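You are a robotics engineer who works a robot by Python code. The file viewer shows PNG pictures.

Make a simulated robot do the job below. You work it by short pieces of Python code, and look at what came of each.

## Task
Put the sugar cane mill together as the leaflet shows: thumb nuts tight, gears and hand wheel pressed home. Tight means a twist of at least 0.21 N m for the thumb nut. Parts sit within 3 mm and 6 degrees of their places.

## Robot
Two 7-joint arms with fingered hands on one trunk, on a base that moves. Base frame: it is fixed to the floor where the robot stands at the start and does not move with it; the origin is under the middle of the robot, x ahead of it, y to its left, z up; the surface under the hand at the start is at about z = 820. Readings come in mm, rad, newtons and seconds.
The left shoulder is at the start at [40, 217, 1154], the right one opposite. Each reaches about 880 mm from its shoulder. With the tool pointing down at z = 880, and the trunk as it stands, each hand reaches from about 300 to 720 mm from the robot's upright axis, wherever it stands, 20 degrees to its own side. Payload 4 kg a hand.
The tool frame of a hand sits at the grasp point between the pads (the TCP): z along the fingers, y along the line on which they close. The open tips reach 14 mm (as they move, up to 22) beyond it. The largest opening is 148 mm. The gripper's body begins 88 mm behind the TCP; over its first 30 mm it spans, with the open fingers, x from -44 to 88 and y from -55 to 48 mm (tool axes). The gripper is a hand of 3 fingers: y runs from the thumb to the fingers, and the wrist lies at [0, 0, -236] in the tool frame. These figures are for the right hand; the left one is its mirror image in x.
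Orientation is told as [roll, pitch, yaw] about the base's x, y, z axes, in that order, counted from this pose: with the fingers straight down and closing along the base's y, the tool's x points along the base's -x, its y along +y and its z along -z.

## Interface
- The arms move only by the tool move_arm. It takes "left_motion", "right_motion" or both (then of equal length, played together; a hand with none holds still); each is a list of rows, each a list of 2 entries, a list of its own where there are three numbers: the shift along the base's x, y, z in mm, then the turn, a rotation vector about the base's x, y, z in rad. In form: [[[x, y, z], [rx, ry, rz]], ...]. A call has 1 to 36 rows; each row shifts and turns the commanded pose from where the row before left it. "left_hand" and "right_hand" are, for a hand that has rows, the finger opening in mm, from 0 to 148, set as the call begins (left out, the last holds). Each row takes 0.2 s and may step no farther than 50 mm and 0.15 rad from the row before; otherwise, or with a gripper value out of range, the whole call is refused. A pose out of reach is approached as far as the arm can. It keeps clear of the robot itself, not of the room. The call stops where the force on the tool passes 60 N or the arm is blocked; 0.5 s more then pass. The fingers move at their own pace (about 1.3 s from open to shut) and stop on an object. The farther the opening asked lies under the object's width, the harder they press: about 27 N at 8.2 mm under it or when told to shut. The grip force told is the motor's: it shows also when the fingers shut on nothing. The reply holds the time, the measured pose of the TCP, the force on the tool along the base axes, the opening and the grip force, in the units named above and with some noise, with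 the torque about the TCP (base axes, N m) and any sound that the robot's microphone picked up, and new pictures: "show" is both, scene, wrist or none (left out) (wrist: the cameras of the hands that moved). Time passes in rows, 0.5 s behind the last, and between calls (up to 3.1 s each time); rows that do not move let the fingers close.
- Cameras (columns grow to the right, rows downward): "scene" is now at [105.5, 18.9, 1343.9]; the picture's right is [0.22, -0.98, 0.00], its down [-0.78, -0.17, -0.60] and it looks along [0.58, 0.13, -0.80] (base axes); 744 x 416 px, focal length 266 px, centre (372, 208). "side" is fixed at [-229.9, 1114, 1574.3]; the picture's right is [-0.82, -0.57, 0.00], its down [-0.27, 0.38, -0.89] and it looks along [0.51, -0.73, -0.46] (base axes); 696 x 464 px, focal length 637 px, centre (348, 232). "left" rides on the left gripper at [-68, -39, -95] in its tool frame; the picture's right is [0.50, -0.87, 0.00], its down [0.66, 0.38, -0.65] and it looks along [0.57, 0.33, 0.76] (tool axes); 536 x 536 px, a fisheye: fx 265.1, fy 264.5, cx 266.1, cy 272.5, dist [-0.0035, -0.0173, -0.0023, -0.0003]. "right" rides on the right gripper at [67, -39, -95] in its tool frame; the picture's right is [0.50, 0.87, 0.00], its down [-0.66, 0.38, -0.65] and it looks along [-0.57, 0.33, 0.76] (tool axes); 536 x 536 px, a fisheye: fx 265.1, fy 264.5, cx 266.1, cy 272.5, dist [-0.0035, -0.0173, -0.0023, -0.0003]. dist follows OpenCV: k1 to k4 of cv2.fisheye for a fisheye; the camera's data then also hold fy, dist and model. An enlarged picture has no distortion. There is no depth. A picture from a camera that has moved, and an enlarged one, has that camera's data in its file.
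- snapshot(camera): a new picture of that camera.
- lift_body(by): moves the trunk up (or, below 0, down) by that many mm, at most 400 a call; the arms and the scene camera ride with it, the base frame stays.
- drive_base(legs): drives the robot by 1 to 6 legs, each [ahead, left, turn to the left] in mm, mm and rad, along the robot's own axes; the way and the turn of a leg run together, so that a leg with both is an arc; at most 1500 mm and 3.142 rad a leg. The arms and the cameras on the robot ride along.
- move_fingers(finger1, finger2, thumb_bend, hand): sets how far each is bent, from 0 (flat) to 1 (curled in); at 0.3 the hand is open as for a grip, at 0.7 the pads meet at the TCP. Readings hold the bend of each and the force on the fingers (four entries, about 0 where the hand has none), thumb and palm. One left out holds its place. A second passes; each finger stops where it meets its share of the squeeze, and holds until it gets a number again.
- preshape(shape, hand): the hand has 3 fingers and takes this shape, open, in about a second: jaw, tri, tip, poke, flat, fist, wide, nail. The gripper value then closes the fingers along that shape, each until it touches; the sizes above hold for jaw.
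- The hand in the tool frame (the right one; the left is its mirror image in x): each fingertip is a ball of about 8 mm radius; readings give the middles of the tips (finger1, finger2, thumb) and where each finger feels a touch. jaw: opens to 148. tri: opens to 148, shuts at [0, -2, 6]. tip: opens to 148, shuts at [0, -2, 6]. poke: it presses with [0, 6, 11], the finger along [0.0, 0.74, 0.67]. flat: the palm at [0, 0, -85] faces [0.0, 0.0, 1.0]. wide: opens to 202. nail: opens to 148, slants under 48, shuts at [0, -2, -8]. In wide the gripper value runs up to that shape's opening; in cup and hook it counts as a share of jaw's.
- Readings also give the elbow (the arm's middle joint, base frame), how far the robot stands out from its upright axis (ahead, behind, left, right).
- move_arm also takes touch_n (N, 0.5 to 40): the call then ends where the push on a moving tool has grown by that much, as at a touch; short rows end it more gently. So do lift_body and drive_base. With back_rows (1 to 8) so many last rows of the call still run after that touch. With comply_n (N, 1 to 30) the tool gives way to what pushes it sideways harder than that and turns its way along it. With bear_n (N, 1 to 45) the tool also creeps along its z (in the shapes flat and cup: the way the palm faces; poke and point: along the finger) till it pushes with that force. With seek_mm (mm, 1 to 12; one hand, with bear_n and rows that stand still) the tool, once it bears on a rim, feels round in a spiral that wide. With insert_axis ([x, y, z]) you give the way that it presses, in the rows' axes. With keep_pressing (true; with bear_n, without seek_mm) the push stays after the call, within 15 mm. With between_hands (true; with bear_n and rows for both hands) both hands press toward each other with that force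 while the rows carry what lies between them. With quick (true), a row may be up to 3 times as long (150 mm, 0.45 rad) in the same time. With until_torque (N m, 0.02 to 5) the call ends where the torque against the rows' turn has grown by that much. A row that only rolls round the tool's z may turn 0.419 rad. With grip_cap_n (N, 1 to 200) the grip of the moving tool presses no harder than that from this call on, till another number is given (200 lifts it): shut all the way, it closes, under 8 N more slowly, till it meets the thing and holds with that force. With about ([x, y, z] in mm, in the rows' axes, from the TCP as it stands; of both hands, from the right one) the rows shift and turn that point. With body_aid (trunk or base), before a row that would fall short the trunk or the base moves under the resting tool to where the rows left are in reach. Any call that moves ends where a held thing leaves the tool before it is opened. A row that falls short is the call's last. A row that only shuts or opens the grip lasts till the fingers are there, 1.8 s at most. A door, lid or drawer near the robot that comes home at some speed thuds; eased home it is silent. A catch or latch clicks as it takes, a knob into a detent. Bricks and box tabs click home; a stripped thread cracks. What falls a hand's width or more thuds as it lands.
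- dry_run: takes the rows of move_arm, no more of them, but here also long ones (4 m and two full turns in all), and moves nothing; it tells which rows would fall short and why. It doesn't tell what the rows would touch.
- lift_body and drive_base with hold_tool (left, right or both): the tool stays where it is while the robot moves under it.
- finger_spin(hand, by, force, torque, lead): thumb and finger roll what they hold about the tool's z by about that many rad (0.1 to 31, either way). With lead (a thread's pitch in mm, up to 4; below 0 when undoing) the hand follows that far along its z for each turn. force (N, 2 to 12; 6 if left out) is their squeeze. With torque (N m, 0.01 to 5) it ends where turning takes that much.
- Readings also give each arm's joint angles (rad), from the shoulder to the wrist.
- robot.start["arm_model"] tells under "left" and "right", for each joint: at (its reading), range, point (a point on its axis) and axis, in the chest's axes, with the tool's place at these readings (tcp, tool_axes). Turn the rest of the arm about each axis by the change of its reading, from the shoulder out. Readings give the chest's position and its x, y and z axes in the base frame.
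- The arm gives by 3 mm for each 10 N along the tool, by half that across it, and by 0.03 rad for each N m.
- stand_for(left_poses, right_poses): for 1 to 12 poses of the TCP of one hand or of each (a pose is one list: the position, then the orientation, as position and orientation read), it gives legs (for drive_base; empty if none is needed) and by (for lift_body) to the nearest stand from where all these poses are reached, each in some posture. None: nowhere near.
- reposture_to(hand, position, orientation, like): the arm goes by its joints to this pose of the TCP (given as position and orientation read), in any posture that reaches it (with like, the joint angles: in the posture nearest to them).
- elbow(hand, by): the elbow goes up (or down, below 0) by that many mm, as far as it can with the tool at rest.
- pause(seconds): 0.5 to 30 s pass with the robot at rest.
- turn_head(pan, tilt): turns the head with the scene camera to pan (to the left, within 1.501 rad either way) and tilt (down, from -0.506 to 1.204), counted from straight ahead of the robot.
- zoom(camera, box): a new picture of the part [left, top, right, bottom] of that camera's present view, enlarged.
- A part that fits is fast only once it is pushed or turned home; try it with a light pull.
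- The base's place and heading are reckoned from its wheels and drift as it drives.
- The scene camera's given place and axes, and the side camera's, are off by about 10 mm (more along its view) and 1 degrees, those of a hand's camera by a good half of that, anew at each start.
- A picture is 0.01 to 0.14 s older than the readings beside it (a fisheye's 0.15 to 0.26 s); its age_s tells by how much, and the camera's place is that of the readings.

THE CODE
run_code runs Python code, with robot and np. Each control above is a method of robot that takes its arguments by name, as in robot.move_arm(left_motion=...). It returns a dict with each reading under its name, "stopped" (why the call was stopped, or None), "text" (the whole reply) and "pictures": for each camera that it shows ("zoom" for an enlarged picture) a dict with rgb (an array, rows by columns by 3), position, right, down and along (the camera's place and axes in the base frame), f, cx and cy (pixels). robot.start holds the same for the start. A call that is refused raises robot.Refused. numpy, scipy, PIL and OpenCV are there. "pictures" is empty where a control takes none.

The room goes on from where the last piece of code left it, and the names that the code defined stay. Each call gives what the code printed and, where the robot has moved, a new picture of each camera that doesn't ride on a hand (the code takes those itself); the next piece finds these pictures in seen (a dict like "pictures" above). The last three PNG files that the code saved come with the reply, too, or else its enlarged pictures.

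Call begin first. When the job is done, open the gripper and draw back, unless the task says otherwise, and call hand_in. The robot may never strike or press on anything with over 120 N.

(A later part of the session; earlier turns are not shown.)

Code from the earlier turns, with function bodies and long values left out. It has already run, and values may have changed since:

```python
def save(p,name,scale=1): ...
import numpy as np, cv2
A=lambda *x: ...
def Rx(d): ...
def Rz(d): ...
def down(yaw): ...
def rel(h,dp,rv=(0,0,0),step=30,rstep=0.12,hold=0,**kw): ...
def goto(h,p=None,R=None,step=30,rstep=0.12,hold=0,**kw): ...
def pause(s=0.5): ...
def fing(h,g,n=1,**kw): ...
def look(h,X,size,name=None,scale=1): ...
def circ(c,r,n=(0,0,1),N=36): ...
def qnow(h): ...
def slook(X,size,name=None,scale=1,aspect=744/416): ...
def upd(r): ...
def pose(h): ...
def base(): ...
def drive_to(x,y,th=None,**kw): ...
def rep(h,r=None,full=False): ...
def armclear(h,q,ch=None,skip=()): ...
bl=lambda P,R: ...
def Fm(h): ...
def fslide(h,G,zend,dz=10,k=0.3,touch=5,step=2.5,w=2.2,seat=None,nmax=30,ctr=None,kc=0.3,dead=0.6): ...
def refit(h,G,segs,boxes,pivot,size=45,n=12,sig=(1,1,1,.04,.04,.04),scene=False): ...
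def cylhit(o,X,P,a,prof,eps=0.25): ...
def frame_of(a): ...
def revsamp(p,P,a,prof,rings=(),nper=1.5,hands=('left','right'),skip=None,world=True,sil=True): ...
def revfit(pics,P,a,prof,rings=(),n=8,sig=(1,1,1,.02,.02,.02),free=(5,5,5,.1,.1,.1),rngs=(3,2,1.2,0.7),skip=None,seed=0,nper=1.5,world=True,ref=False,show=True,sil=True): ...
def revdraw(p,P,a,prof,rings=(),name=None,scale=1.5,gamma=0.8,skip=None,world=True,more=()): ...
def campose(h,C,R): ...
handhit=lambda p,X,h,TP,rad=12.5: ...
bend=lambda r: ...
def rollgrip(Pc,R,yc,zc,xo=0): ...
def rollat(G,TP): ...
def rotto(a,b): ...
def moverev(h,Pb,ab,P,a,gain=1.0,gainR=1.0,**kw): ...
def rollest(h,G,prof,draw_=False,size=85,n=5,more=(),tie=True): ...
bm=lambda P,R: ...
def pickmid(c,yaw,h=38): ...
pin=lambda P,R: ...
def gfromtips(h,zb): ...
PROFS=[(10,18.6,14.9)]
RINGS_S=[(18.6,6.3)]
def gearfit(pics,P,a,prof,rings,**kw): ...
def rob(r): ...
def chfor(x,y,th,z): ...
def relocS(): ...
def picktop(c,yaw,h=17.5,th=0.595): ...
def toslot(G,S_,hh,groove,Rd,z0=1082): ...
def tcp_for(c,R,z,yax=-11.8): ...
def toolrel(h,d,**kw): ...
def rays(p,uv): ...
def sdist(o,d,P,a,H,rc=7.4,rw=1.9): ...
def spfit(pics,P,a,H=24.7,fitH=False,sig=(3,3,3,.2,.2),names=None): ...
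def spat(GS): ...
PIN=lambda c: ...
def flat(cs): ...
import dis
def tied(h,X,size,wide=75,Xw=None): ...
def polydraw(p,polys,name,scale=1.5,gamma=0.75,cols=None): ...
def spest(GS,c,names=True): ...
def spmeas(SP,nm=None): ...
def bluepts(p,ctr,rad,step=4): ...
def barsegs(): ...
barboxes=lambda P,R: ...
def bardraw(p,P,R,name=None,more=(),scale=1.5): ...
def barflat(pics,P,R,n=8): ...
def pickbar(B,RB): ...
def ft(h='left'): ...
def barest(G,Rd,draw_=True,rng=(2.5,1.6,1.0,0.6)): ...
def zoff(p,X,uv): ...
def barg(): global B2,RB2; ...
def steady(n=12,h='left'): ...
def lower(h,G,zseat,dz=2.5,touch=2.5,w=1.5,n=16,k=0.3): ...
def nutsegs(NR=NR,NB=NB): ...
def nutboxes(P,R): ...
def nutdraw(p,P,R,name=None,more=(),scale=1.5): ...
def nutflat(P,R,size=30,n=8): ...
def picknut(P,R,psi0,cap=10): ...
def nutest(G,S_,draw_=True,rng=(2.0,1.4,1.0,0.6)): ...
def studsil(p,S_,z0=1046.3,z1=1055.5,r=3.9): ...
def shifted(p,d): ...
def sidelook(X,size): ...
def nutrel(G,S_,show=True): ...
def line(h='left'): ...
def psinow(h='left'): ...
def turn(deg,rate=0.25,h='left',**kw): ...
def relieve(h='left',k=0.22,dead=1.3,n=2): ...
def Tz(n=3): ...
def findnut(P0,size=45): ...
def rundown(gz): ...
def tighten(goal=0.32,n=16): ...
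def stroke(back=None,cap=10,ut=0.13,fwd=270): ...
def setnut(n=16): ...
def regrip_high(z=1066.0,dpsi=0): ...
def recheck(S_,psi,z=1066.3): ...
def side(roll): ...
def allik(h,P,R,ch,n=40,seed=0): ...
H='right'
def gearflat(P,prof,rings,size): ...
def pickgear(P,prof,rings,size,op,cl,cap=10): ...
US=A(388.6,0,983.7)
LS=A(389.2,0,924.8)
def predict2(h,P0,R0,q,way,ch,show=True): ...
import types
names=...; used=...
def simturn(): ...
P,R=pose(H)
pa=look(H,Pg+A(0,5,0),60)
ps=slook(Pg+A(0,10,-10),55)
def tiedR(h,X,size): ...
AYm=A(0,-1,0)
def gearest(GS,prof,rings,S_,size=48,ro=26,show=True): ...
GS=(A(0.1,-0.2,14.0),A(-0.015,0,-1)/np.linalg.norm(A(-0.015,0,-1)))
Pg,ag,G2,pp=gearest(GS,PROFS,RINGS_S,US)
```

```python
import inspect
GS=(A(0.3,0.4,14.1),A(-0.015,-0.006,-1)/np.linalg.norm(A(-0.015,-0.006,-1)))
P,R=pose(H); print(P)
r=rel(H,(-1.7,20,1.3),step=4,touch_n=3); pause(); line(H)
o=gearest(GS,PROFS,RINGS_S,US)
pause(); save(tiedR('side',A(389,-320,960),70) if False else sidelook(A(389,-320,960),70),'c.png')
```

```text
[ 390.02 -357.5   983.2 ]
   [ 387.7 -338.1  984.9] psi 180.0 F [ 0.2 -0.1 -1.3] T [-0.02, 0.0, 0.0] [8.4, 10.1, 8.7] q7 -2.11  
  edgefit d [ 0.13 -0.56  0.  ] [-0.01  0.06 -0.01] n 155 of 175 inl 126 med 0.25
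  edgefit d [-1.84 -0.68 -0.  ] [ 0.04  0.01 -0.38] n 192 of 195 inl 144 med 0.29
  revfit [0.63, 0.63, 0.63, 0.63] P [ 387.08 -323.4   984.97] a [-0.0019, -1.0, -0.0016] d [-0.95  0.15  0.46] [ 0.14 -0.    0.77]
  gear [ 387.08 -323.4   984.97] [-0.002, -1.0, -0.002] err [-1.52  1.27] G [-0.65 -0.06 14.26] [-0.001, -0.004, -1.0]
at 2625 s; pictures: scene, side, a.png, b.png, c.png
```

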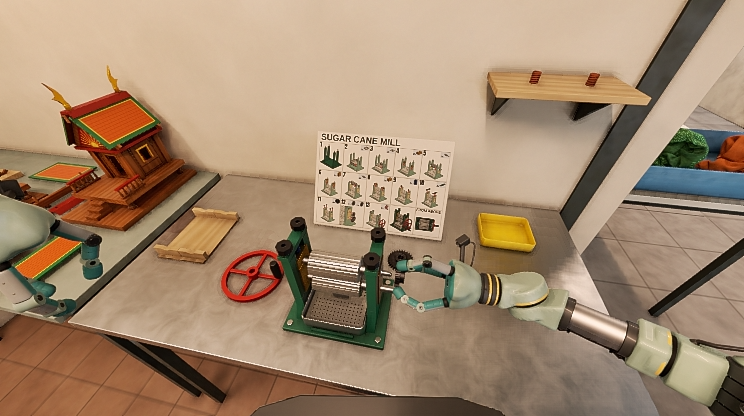

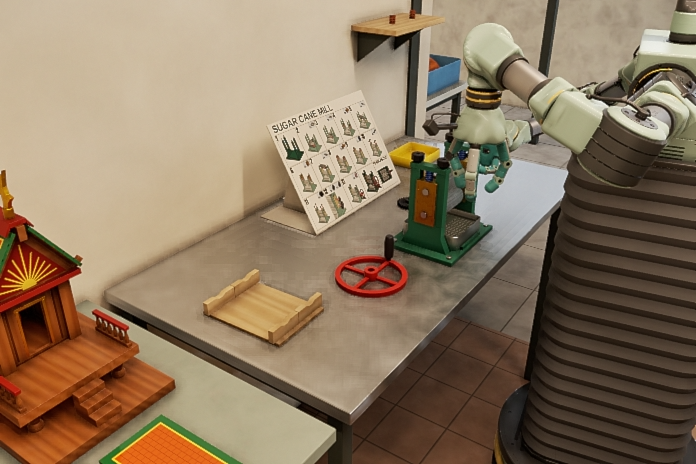

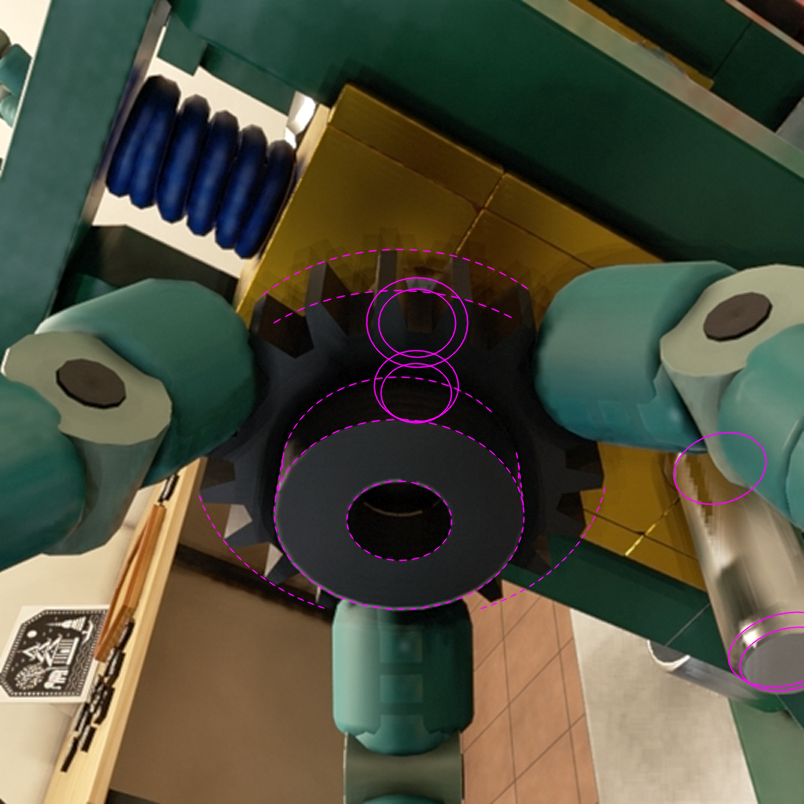

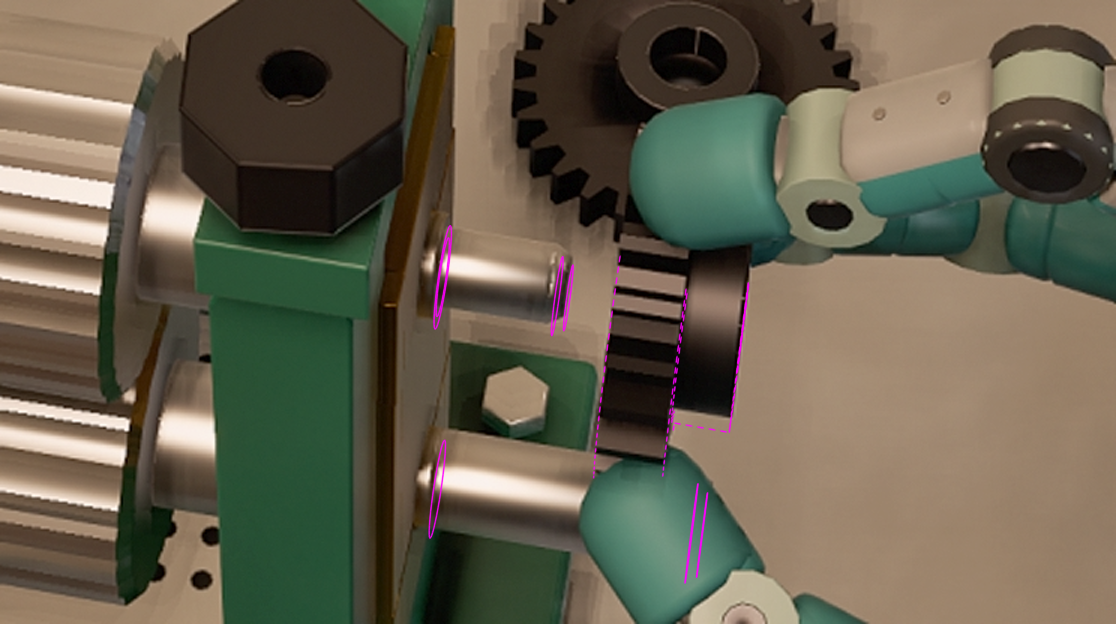

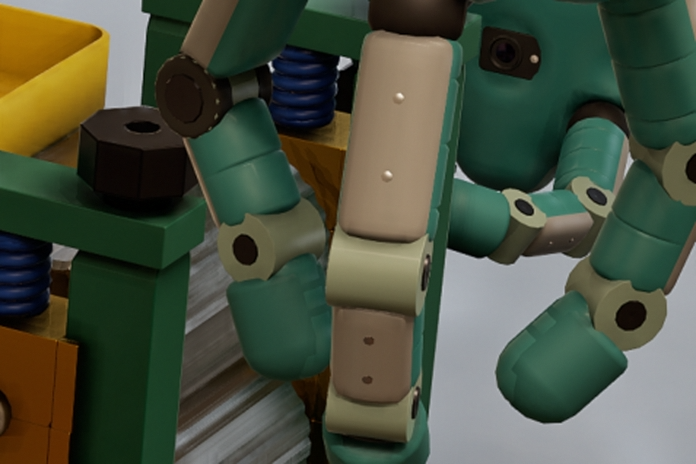

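```python
r=rel(H,(1.0,4,-1.0),step=2,touch_n=3); pause(); line(H)
o=gearest(GS,PROFS,RINGS_S,US)
pause(); line(H)
o=gearest(GS,PROFS,RINGS_S,US)
```

```text
[ 390.1 -336.1  984.9] psi 180.0 F [ 0.3 -0.2 -1.2] T [-0.02, 0.05, 0.03] [9.2, 9.8, 8.4] q7 -2.108  
  edgefit d [ 0.11 -0.61  0.  ] [ 0.01  0.02 -0.04] n 163 of 174 inl 130 med 0.3
  edgefit d [-1.79 -0.58 -0.  ] [ 0.02  0.01 -0.36] n 193 of 195 inl 145 med 0.29
  revfit [0.63, 0.63, 0.63, 0.62] P [ 389.03 -320.55  984.11] a [0.0017, -1.0, 0.0002] d [-1.44  0.79 -0.52] [0.03 0.   0.98]
  gear [ 389.03 -320.55  984.11] [0.002, -1.0, 0.0] err [0.43 0.41] G [-1.14  0.93 14.88] [0.002, -0.005, -1.0]
   [ 390.1 -336.1  984.9] psi 180.0 F [ 0.   0.2 -1.5] T [-0.03, -0.02, -0.04] [8.9, 10.1, 8.8] q7 -2.108  
  edgefit d [ 0.12 -0.54 -0.  ] [ 0.    0.03 -0.03] n 166 of 174 inl 130 med 0.3
  edgefit d [-1.8  -0.61 -0.  ] [ 0.03  0.01 -0.36] n 192 of 195 inl 147 med 0.3
  revfit [0.62, 0.62, 0.62, 0.61] P [ 389.05 -320.68  984.13] a [0.0005, -1.0, -0.001] d [-1.37  0.75 -0.48] [ 0.1  -0.    0.91]
  gear [ 389.05 -320.68  984.13] [0.0, -1.0, -0.001] err [0.45 0.43] G [-1.07  0.89 14.85] [0.001, -0.004, -1.0]
at 2628 s; pictures: scene, side, a.png, b.png
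```

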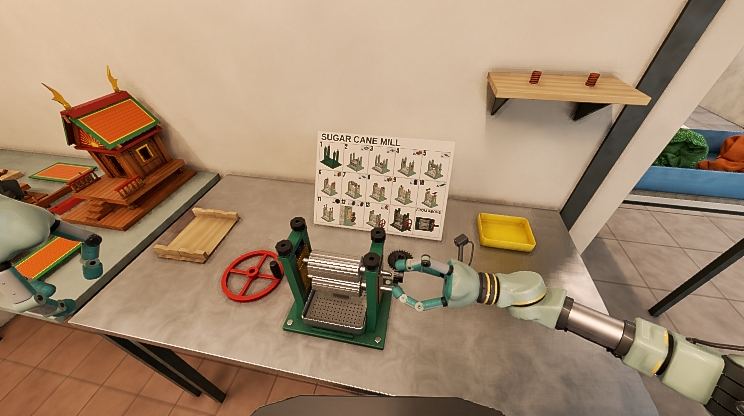

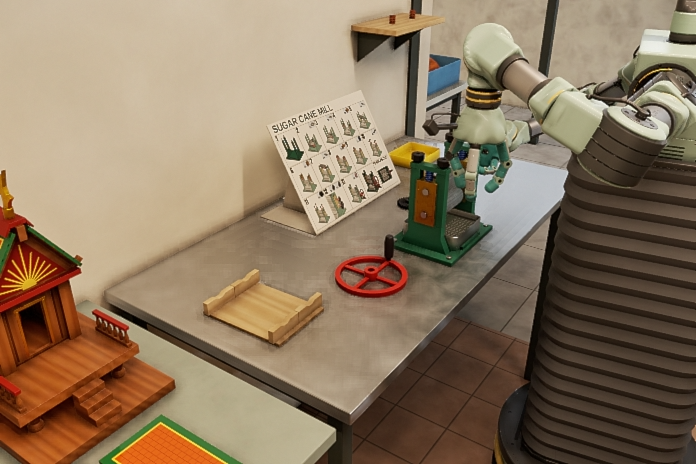

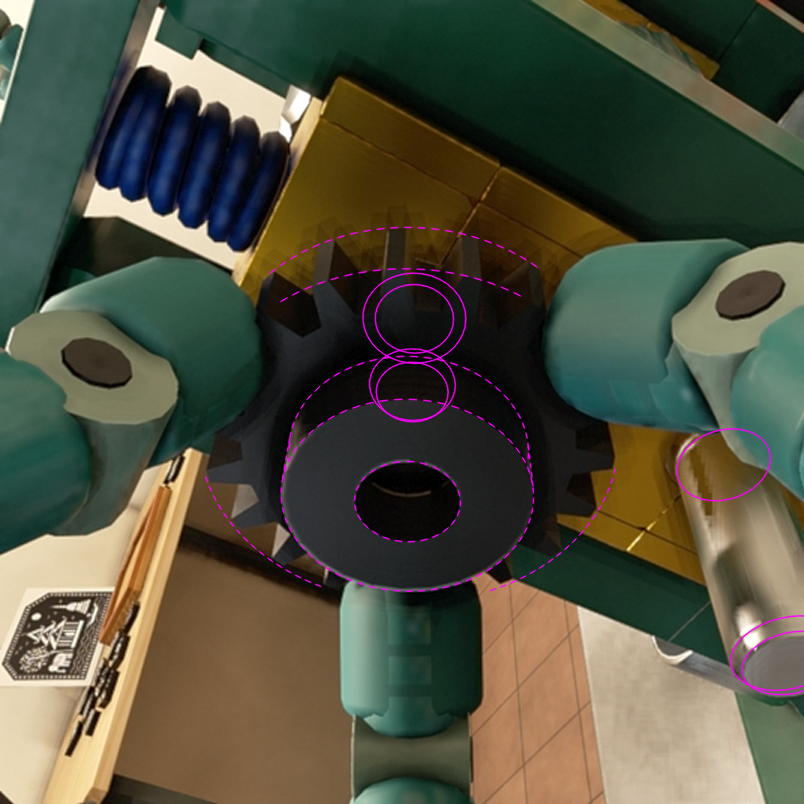

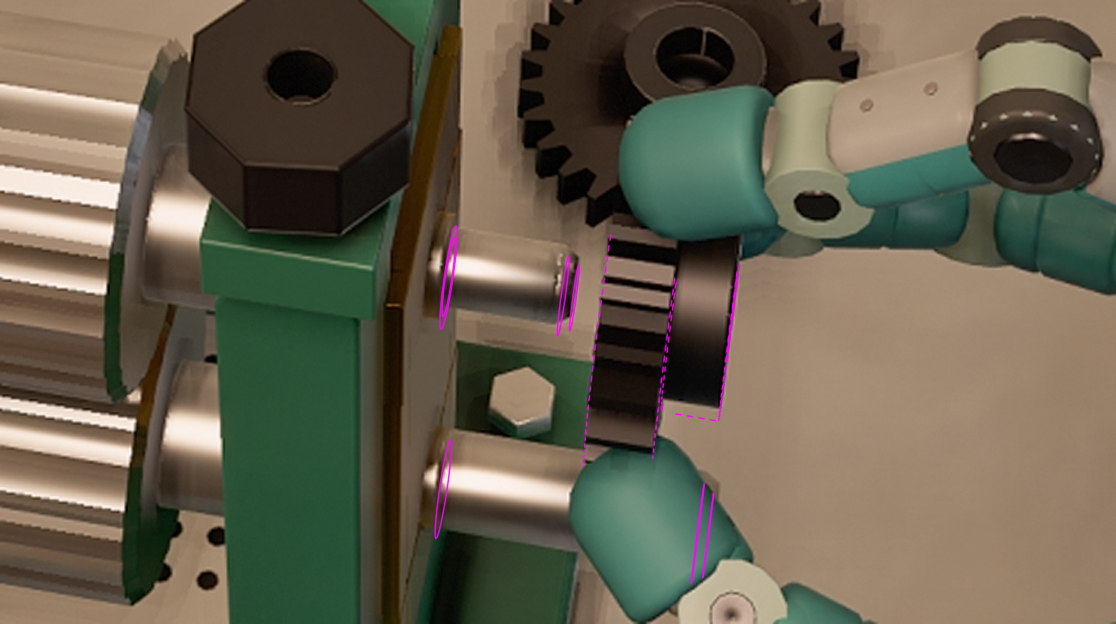

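```python
for i in range(5):
    r=rel(H,(0,4,0),step=1,touch_n=4); st=r['stopped']; snd=r.get('sound'); pause(); line(H); print(st,snd)
    if st or np.linalg.norm(Fm(H)-A(0,0,-1.4))>3: break
o=gearest(GS,PROFS,RINGS_S,US)
```

```text
[ 389.2 -330.2  985.8] psi 180.0 F [ 0.1 -0.  -1.3] T [0.0, -0.02, 0.02] [8.8, 10.1, 8.8] q7 -2.1  
None None
   [ 388.7 -326.6  985.4] psi 180.0 F [-0.1 -0.  -2.2] T [-0.06, -0.01, -0.02] [9.3, 9.6, 8.4] q7 -2.093  
None None
   [ 388.3 -323.   983.7] psi 180.0 F [-0.1 -0.3 -1.1] T [-0.02, 0.03, 0.0] [9.0, 9.4, 9.0] q7 -2.087  
None None
   [ 388.9 -319.4  983.9] psi -180.0 F [-1.1 -0.8  0.6] T [0.02, 0.0, 0.0] [7.8, 9.9, 9.9] q7 -2.086  
None None
   [ 389.2 -314.1  984.3] psi -180.0 F [-0.1  0.2 -1.4] T [-0.02, -0.03, 0.02] [8.9, 9.9, 8.9] q7 -2.073  
None None
  edgefit d [-0.06 -0.4  -0.  ] [ 0.03 -0.02  0.  ] n 156 of 162 inl 130 med 0.25
  edgefit d [-1.84 -0.61  0.  ] [ 0.01  0.01 -0.43] n 191 of 193 inl 156 med 0.26
  revfit [0.52, 0.52, 0.52, 0.52] P [ 388.87 -299.33  983.71] a [0.0009, -1.0, -0.0081] d [-0.72  0.37 -0.27] [ 0.51 -0.01  0.93]
  gear [ 388.87 -299.33  983.71] [0.001, -1.0, -0.008] err [0.27 0.01] G [-0.42  0.67 14.47] [0.001, 0.003, -1.0]
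at 2637 s; pictures: scene, side, a.png, b.png
```

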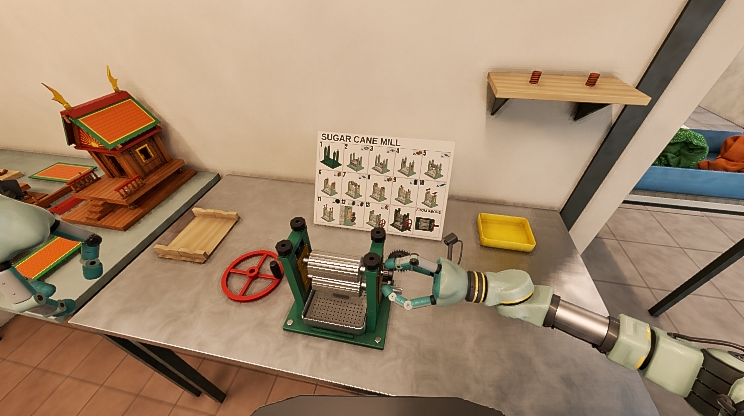

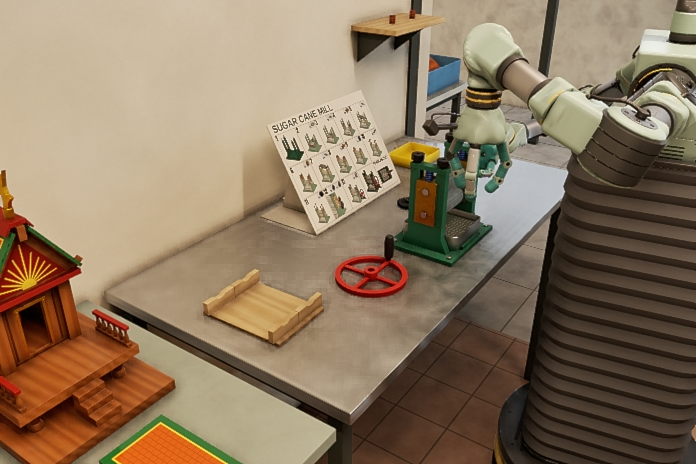

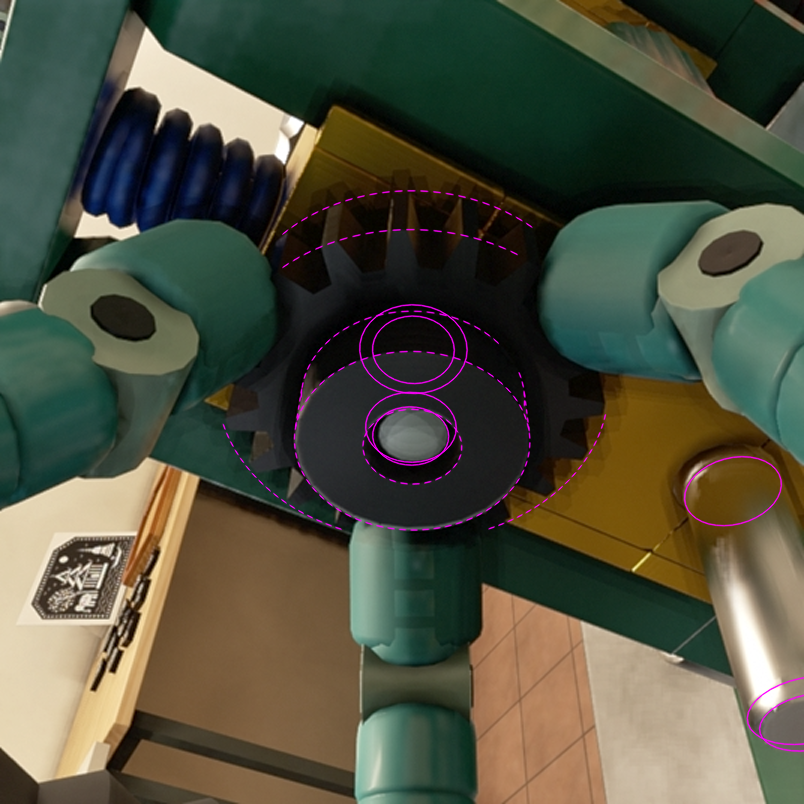

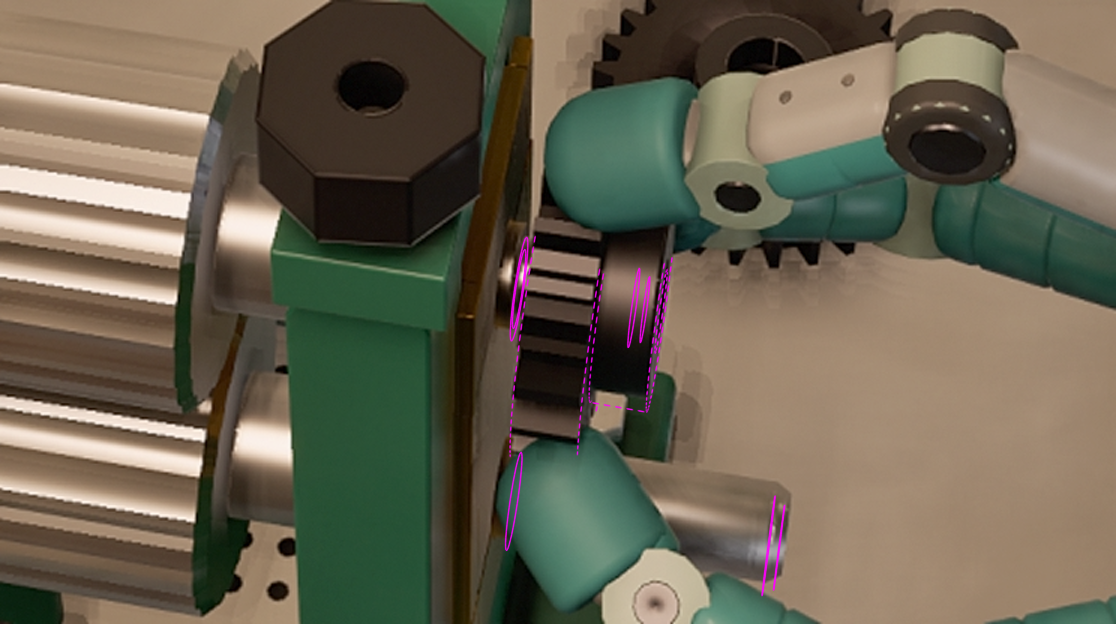

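```python
for i in range(3):
    r=rel(H,(0,3,0),step=0.5,touch_n=6); st=r['stopped']; snd=r.get('sound'); pause(); line(H); print(st,snd)
    if st or np.linalg.norm(Fm(H)-A(0,0,-1.4))>3: break
print(r['text'])
o=gearest(GS,PROFS,RINGS_S,US)
```

```text
[ 388.4 -312.2  984.8] psi 180.0 F [ 1.1  0.4 -2. ] T [-0.01, 0.03, 0.03] [9.4, 9.5, 8.4] q7 -2.072  
None None
   [ 389.4 -312.1  985.3] psi 180.0 F [ 0.6 -2.5 -1.3] T [-0.02, 0.01, 0.0] [9.7, 9.7, 8.8] q7 -2.066  
None None
   >> heard: snap
   [ 388.4 -310.2  984.2] psi 180.0 F [ 1.3 -5.2 -1.2] T [-0.02, 0.01, -0.03] [9.8, 10.2, 9.5] q7 -2.063  
None None
t: 2642.8
left_position: [184.1, 117.3, 1127.1]
left_orientation: [-0.002, 0.002, 1.302]
left_force: [0.2, -0.2, -0.7]
left_torque: [0.0, 0.0, 0.0]
left_finger_gap: 43.2
left_grip_force: 0.0
left_shape: tip
left_bend: [0.59, 0.59, 0.58]
left_finger forces: [0.0, 0.0, 0.1, 0.1, 0.0, 0.0]
left_fingertips: [[-25.1, 13.4, 5.5], [24.0, 14.2, 4.8], [-0.4, -28.0, 4.6]]
left_joint angles: [2.244, 1.478, -1.883, 2.119, -2.189, 2.332, -0.635]
left_elbow: [-68.7, 219.3, 1281.4]
right_position: [386.7, -314.4, 984.2]
right_orientation: [-1.574, 0.001, 3.129]
right_force: [0.5, -5.9, -1.5]
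right_torque: [-0.01, -0.01, 0.03]
right_finger_gap: 41.6
right_grip_force: 9.8
right_shape: jaw
right_bend: [0.59, 0.59, 0.59]
right_finger forces: [9.7, 10.2, 0.0, 0.0, 9.4, 0.1]
right_fingertips: [[23.7, 13.7, 4.9], [-25.5, 14.9, 5.0], [-0.2, -27.5, 4.7]]
right_touch: [[19.8, 10.5, 5.7], [-19.8, 12.2, 5.0], [-0.7, -21.5, 5.3]]
right_joint angles: [0.696, 0.796, -1.199, 1.791, -0.466, 0.559, -2.063]
right_elbow: [237.0, -782.8, 1047.2]
right joints allow a turn about the tool's z of: [6.283, -1.396]
trunk travel left (down, up): [-420.0, 86.0]
robot x, y, heading: [-64.4, -369.3, 0.167]
stands out: [524.0, 276.0, 646.0, 534.0]
chest position: [-59.6, -367.7, 1248.8]
chest axes: [[0.9856, 0.1689, -0.0033], [-0.1689, 0.9856, 0.0001], [0.0033, 0.0005, 1.0]]
head pan, tilt: [0.002, 0.7]
heard: snap
stops so far: 1
  edgefit d [-0.09 -0.37 -0.  ] [ 0.    0.01 -0.01] n 155 of 162 inl 130 med 0.26
  edgefit d [-1.78 -0.64  0.  ] [-0.01  0.   -0.4 ] n 185 of 193 inl 163 med 0.26
  revfit [0.54, 0.53, 0.53, 0.53] P [ 388.49 -295.78  983.62] a [-0.0071, -0.9999, -0.01] d [-0.37 -0.04 -0.25] [ 0.73 -0.01  0.64]
  gear [ 388.49 -295.78  983.62] [-0.007, -1.0, -0.01] err [-0.11 -0.08] G [-0.07  0.65 14.06] [-0.004, 0.007, -1.0]
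at 2644 s; pictures: scene, side, a.png, b.png
```

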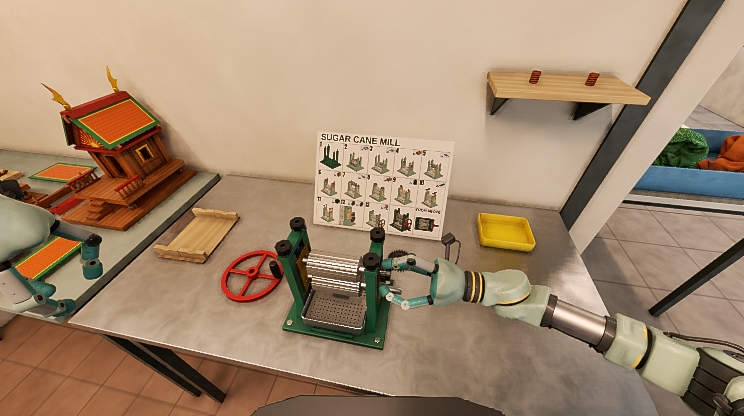

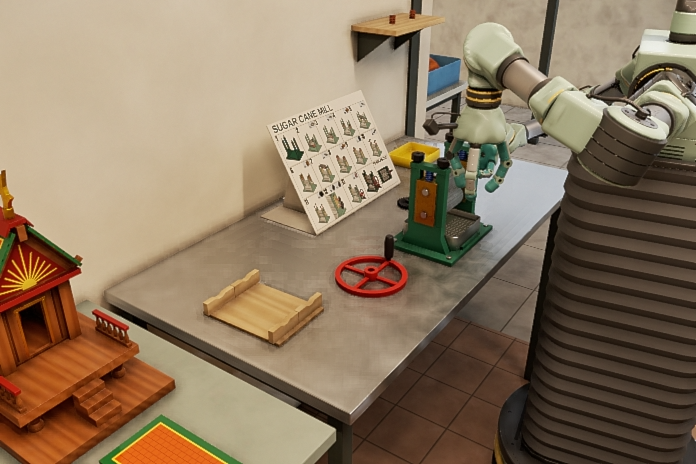

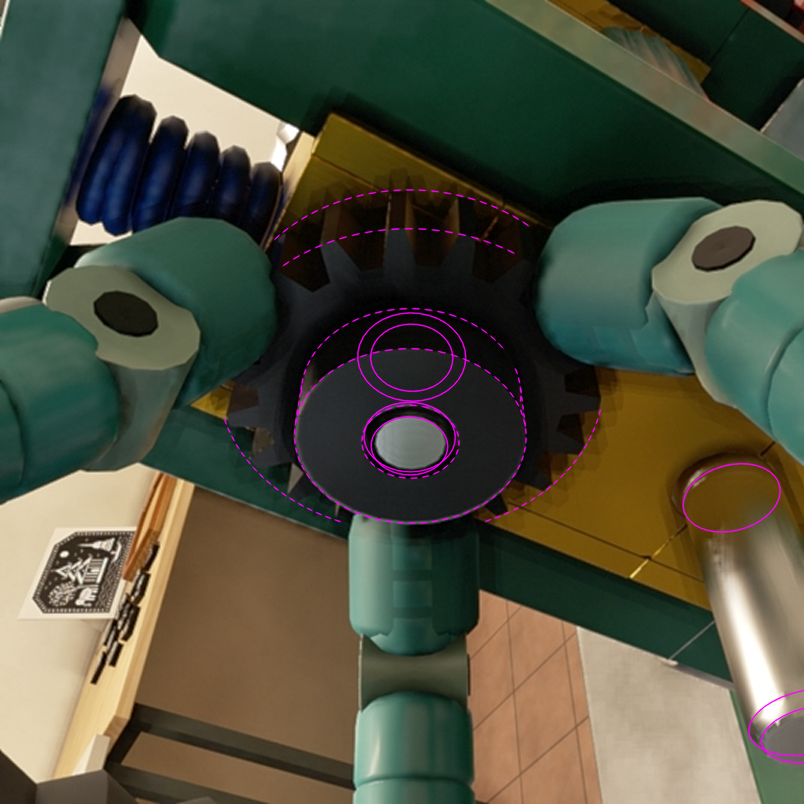

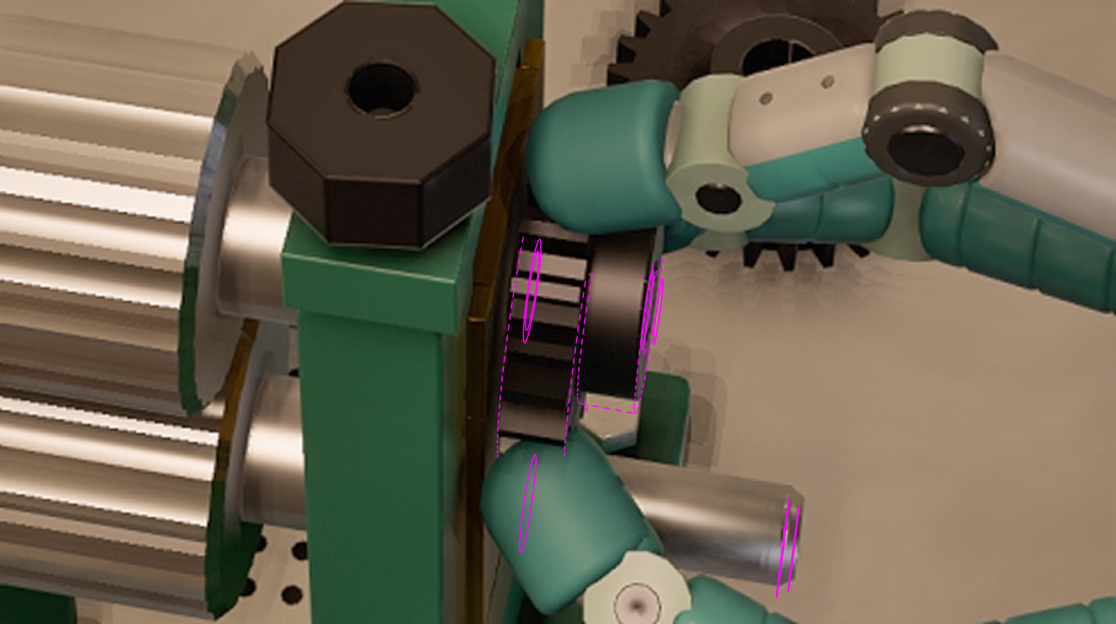

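```python
for i in range(4):
    r=rel(H,(0,-1.0,0),step=0.5,touch_n=6); pause(); line(H)
    if Fm(H)[1]>3: break
o=gearest(GS,PROFS,RINGS_S,US,show=False)
```

```text
[ 388.5 -310.3  984.2] psi 180.0 F [ 0.1 -5.4 -1.8] T [-0.03, -0.04, -0.01] [9.6, 10.7, 8.8] q7 -2.063  
   [ 388.6 -310.4  984.2] psi 180.0 F [-0.3 -3.5 -1.7] T [-0.01, -0.05, -0.02] [9.2, 10.5, 8.7] q7 -2.065  
   [ 388.7 -310.6  984.3] psi 180.0 F [ 0.1 -1.9 -2. ] T [-0.03, -0.03, -0.01] [9.3, 10.6, 8.5] q7 -2.065  
   [ 388.7 -310.8  984.6] psi 180.0 F [-0.3 -0.2 -2.5] T [-0.03, 0.0, -0.02] [9.2, 10.6, 8.0] q7 -2.065  
  edgefit d [-0.25 -0.19 -0.  ] [ 0.01 -0.   -0.05] n 155 of 163 inl 129 med 0.29
  edgefit d [-1.82 -0.66  0.  ] [ 0.01  0.01 -0.42] n 191 of 193 inl 164 med 0.25
  revfit [0.53, 0.53, 0.53, 0.53] P [ 388.64 -295.75  983.88] a [-0.0078, -0.9999, -0.0088] d [-0.9   0.71 -0.42] [ 0.55 -0.01  0.49]
  gear [ 388.64 -295.75  983.88] [-0.008, -1.0, -0.009] err [0.04 0.18] G [-0.6   0.82 14.81] [-0.006, 0.004, -1.0]
at 2649 s; pictures: scene, side, 4266_zoom.png, 4268_zoom.png, 4270_zoom.png
```

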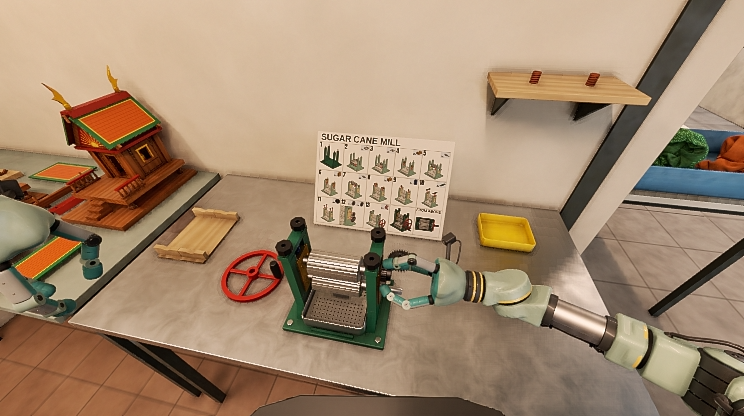

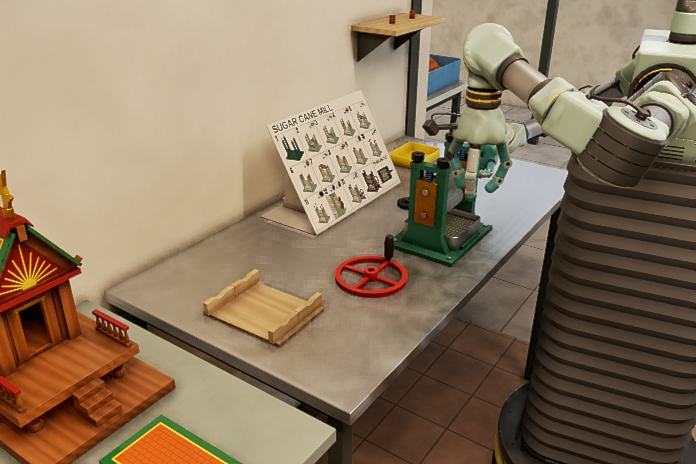

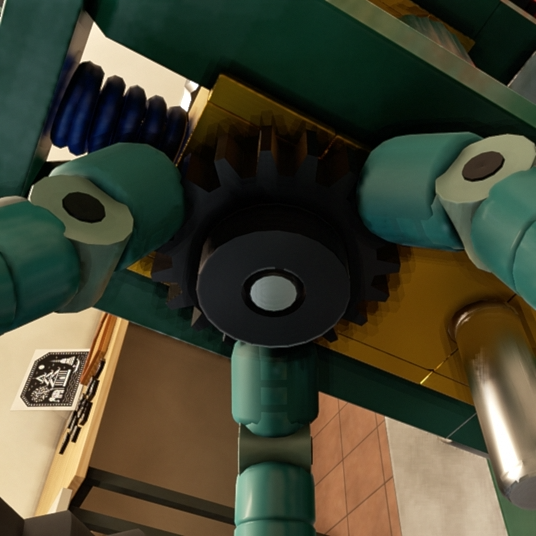

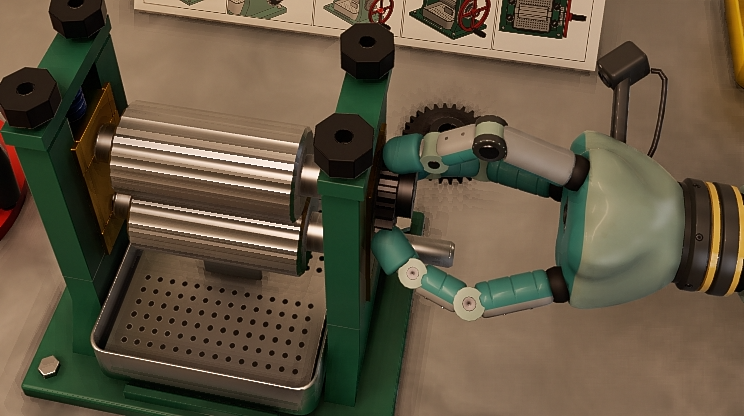

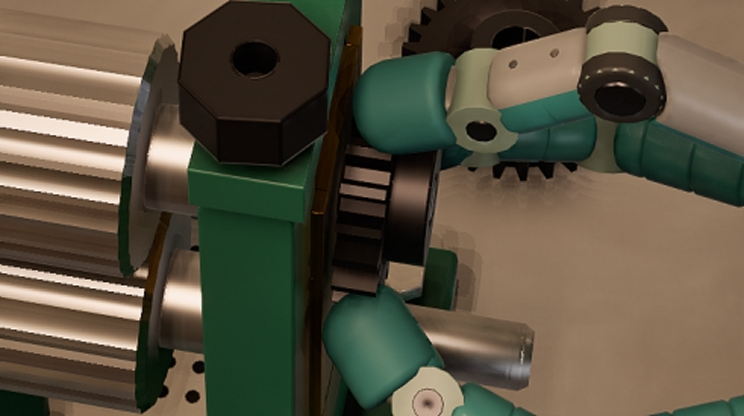

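```python
for i in range(5):
    r=rel(H,(0,-1.0,0),step=0.5,touch_n=6); pause(); line(H)
    if Fm(H)[1]>3.5: break
o=gearest(GS,PROFS,RINGS_S,US,show=False)
save(o[3][1],'a.png')
```

```text
[ 389.  -310.6  985.7] psi 180.0 F [ 0.7  1.8 -3.1] T [-0.01, 0.0, -0.02] [9.5, 9.4, 7.8] q7 -2.065  
   [ 388.8 -311.1  985.5] psi 180.0 F [ 1.6  4.1 -1.8] T [0.0, 0.01, -0.02] [9.4, 8.5, 8.0] q7 -2.068  
  edgefit d [-0.03  0.08  0.  ] [ 0.01 -0.05 -0.09] n 157 of 163 inl 131 med 0.28
  edgefit d [-1.92 -0.67  0.  ] [ 0.01  0.   -0.41] n 186 of 193 inl 158 med 0.27
  revfit [0.53, 0.53, 0.53, 0.53] P [ 388.58 -296.11  984.39] a [-0.0131, -0.9998, -0.014] d [-0.15  0.57 -0.79] [ 0.73 -0.01  0.24]
  gear [ 388.58 -296.11  984.39] [-0.013, -1.0, -0.014] err [-0.02  0.69] G [ 0.15  1.2  14.67] [-0.011, 0.007, -1.0]
at 2652 s; pictures: scene, side, a.png
```

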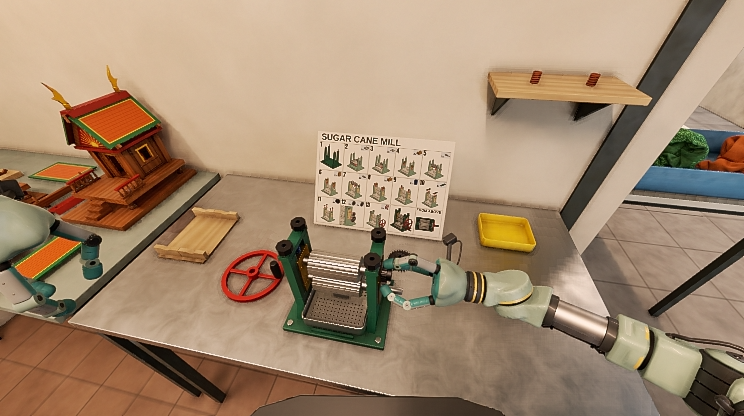

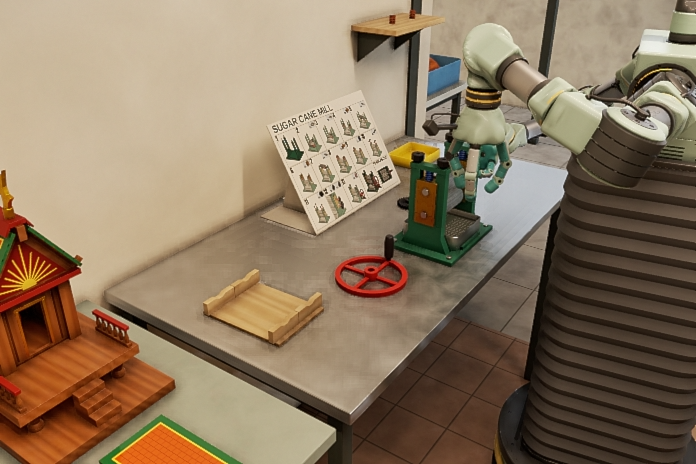

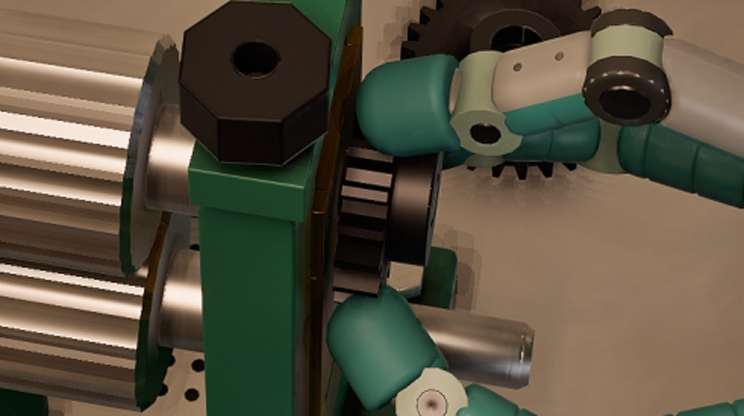

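```python
rel(H,(0,2,-0.5),step=0.5,touch_n=8); pause(); line(H)
fing(H,62); pause(); line(H)
r=rel(H,(0,-70,0),step=5,touch_n=4); pause(); line(H)
pa=tiedR(H,A(389,-305,955),75); save(pa,'a.png',1.5)
ps=tiedR('scene',A(389,-305,955),60); save(ps,'b.png',1.5)
pl=slook(A(551.6,-325.1,835),50,'c.png',1.5)
```

```text
[ 388.1 -310.3  985.8] psi 180.0 F [ 1.5 -0.2 -2.6] T [-0.02, -0.01, -0.01] [9.9, 9.8, 7.7] q7 -2.063  
   [ 386.8 -311.2  986.6] psi 180.0 F [ 0.3 -0.1 -0.4] T [-0.01, -0.01, 0.0] [0.0, 0.1, 0.1] q7 -2.063  
   [ 388.7 -379.4  985.1] psi 180.0 F [-0.1 -0.  -0.1] T [0.01, -0.01, 0.0] [0.1, 0.0, 0.1] q7 -2.159  
  edgefit d [ 0.47 -0.5   0.  ] [-0.    0.06 -0.09] n 174 of 184 inl 149 med 0.24
  edgefit d [-1.82 -0.57  0.  ] [ 0.01  0.01 -0.4 ] n 193 of 195 inl 149 med 0.26
at 2660 s; pictures: scene, side, a.png, b.png, c.png
```

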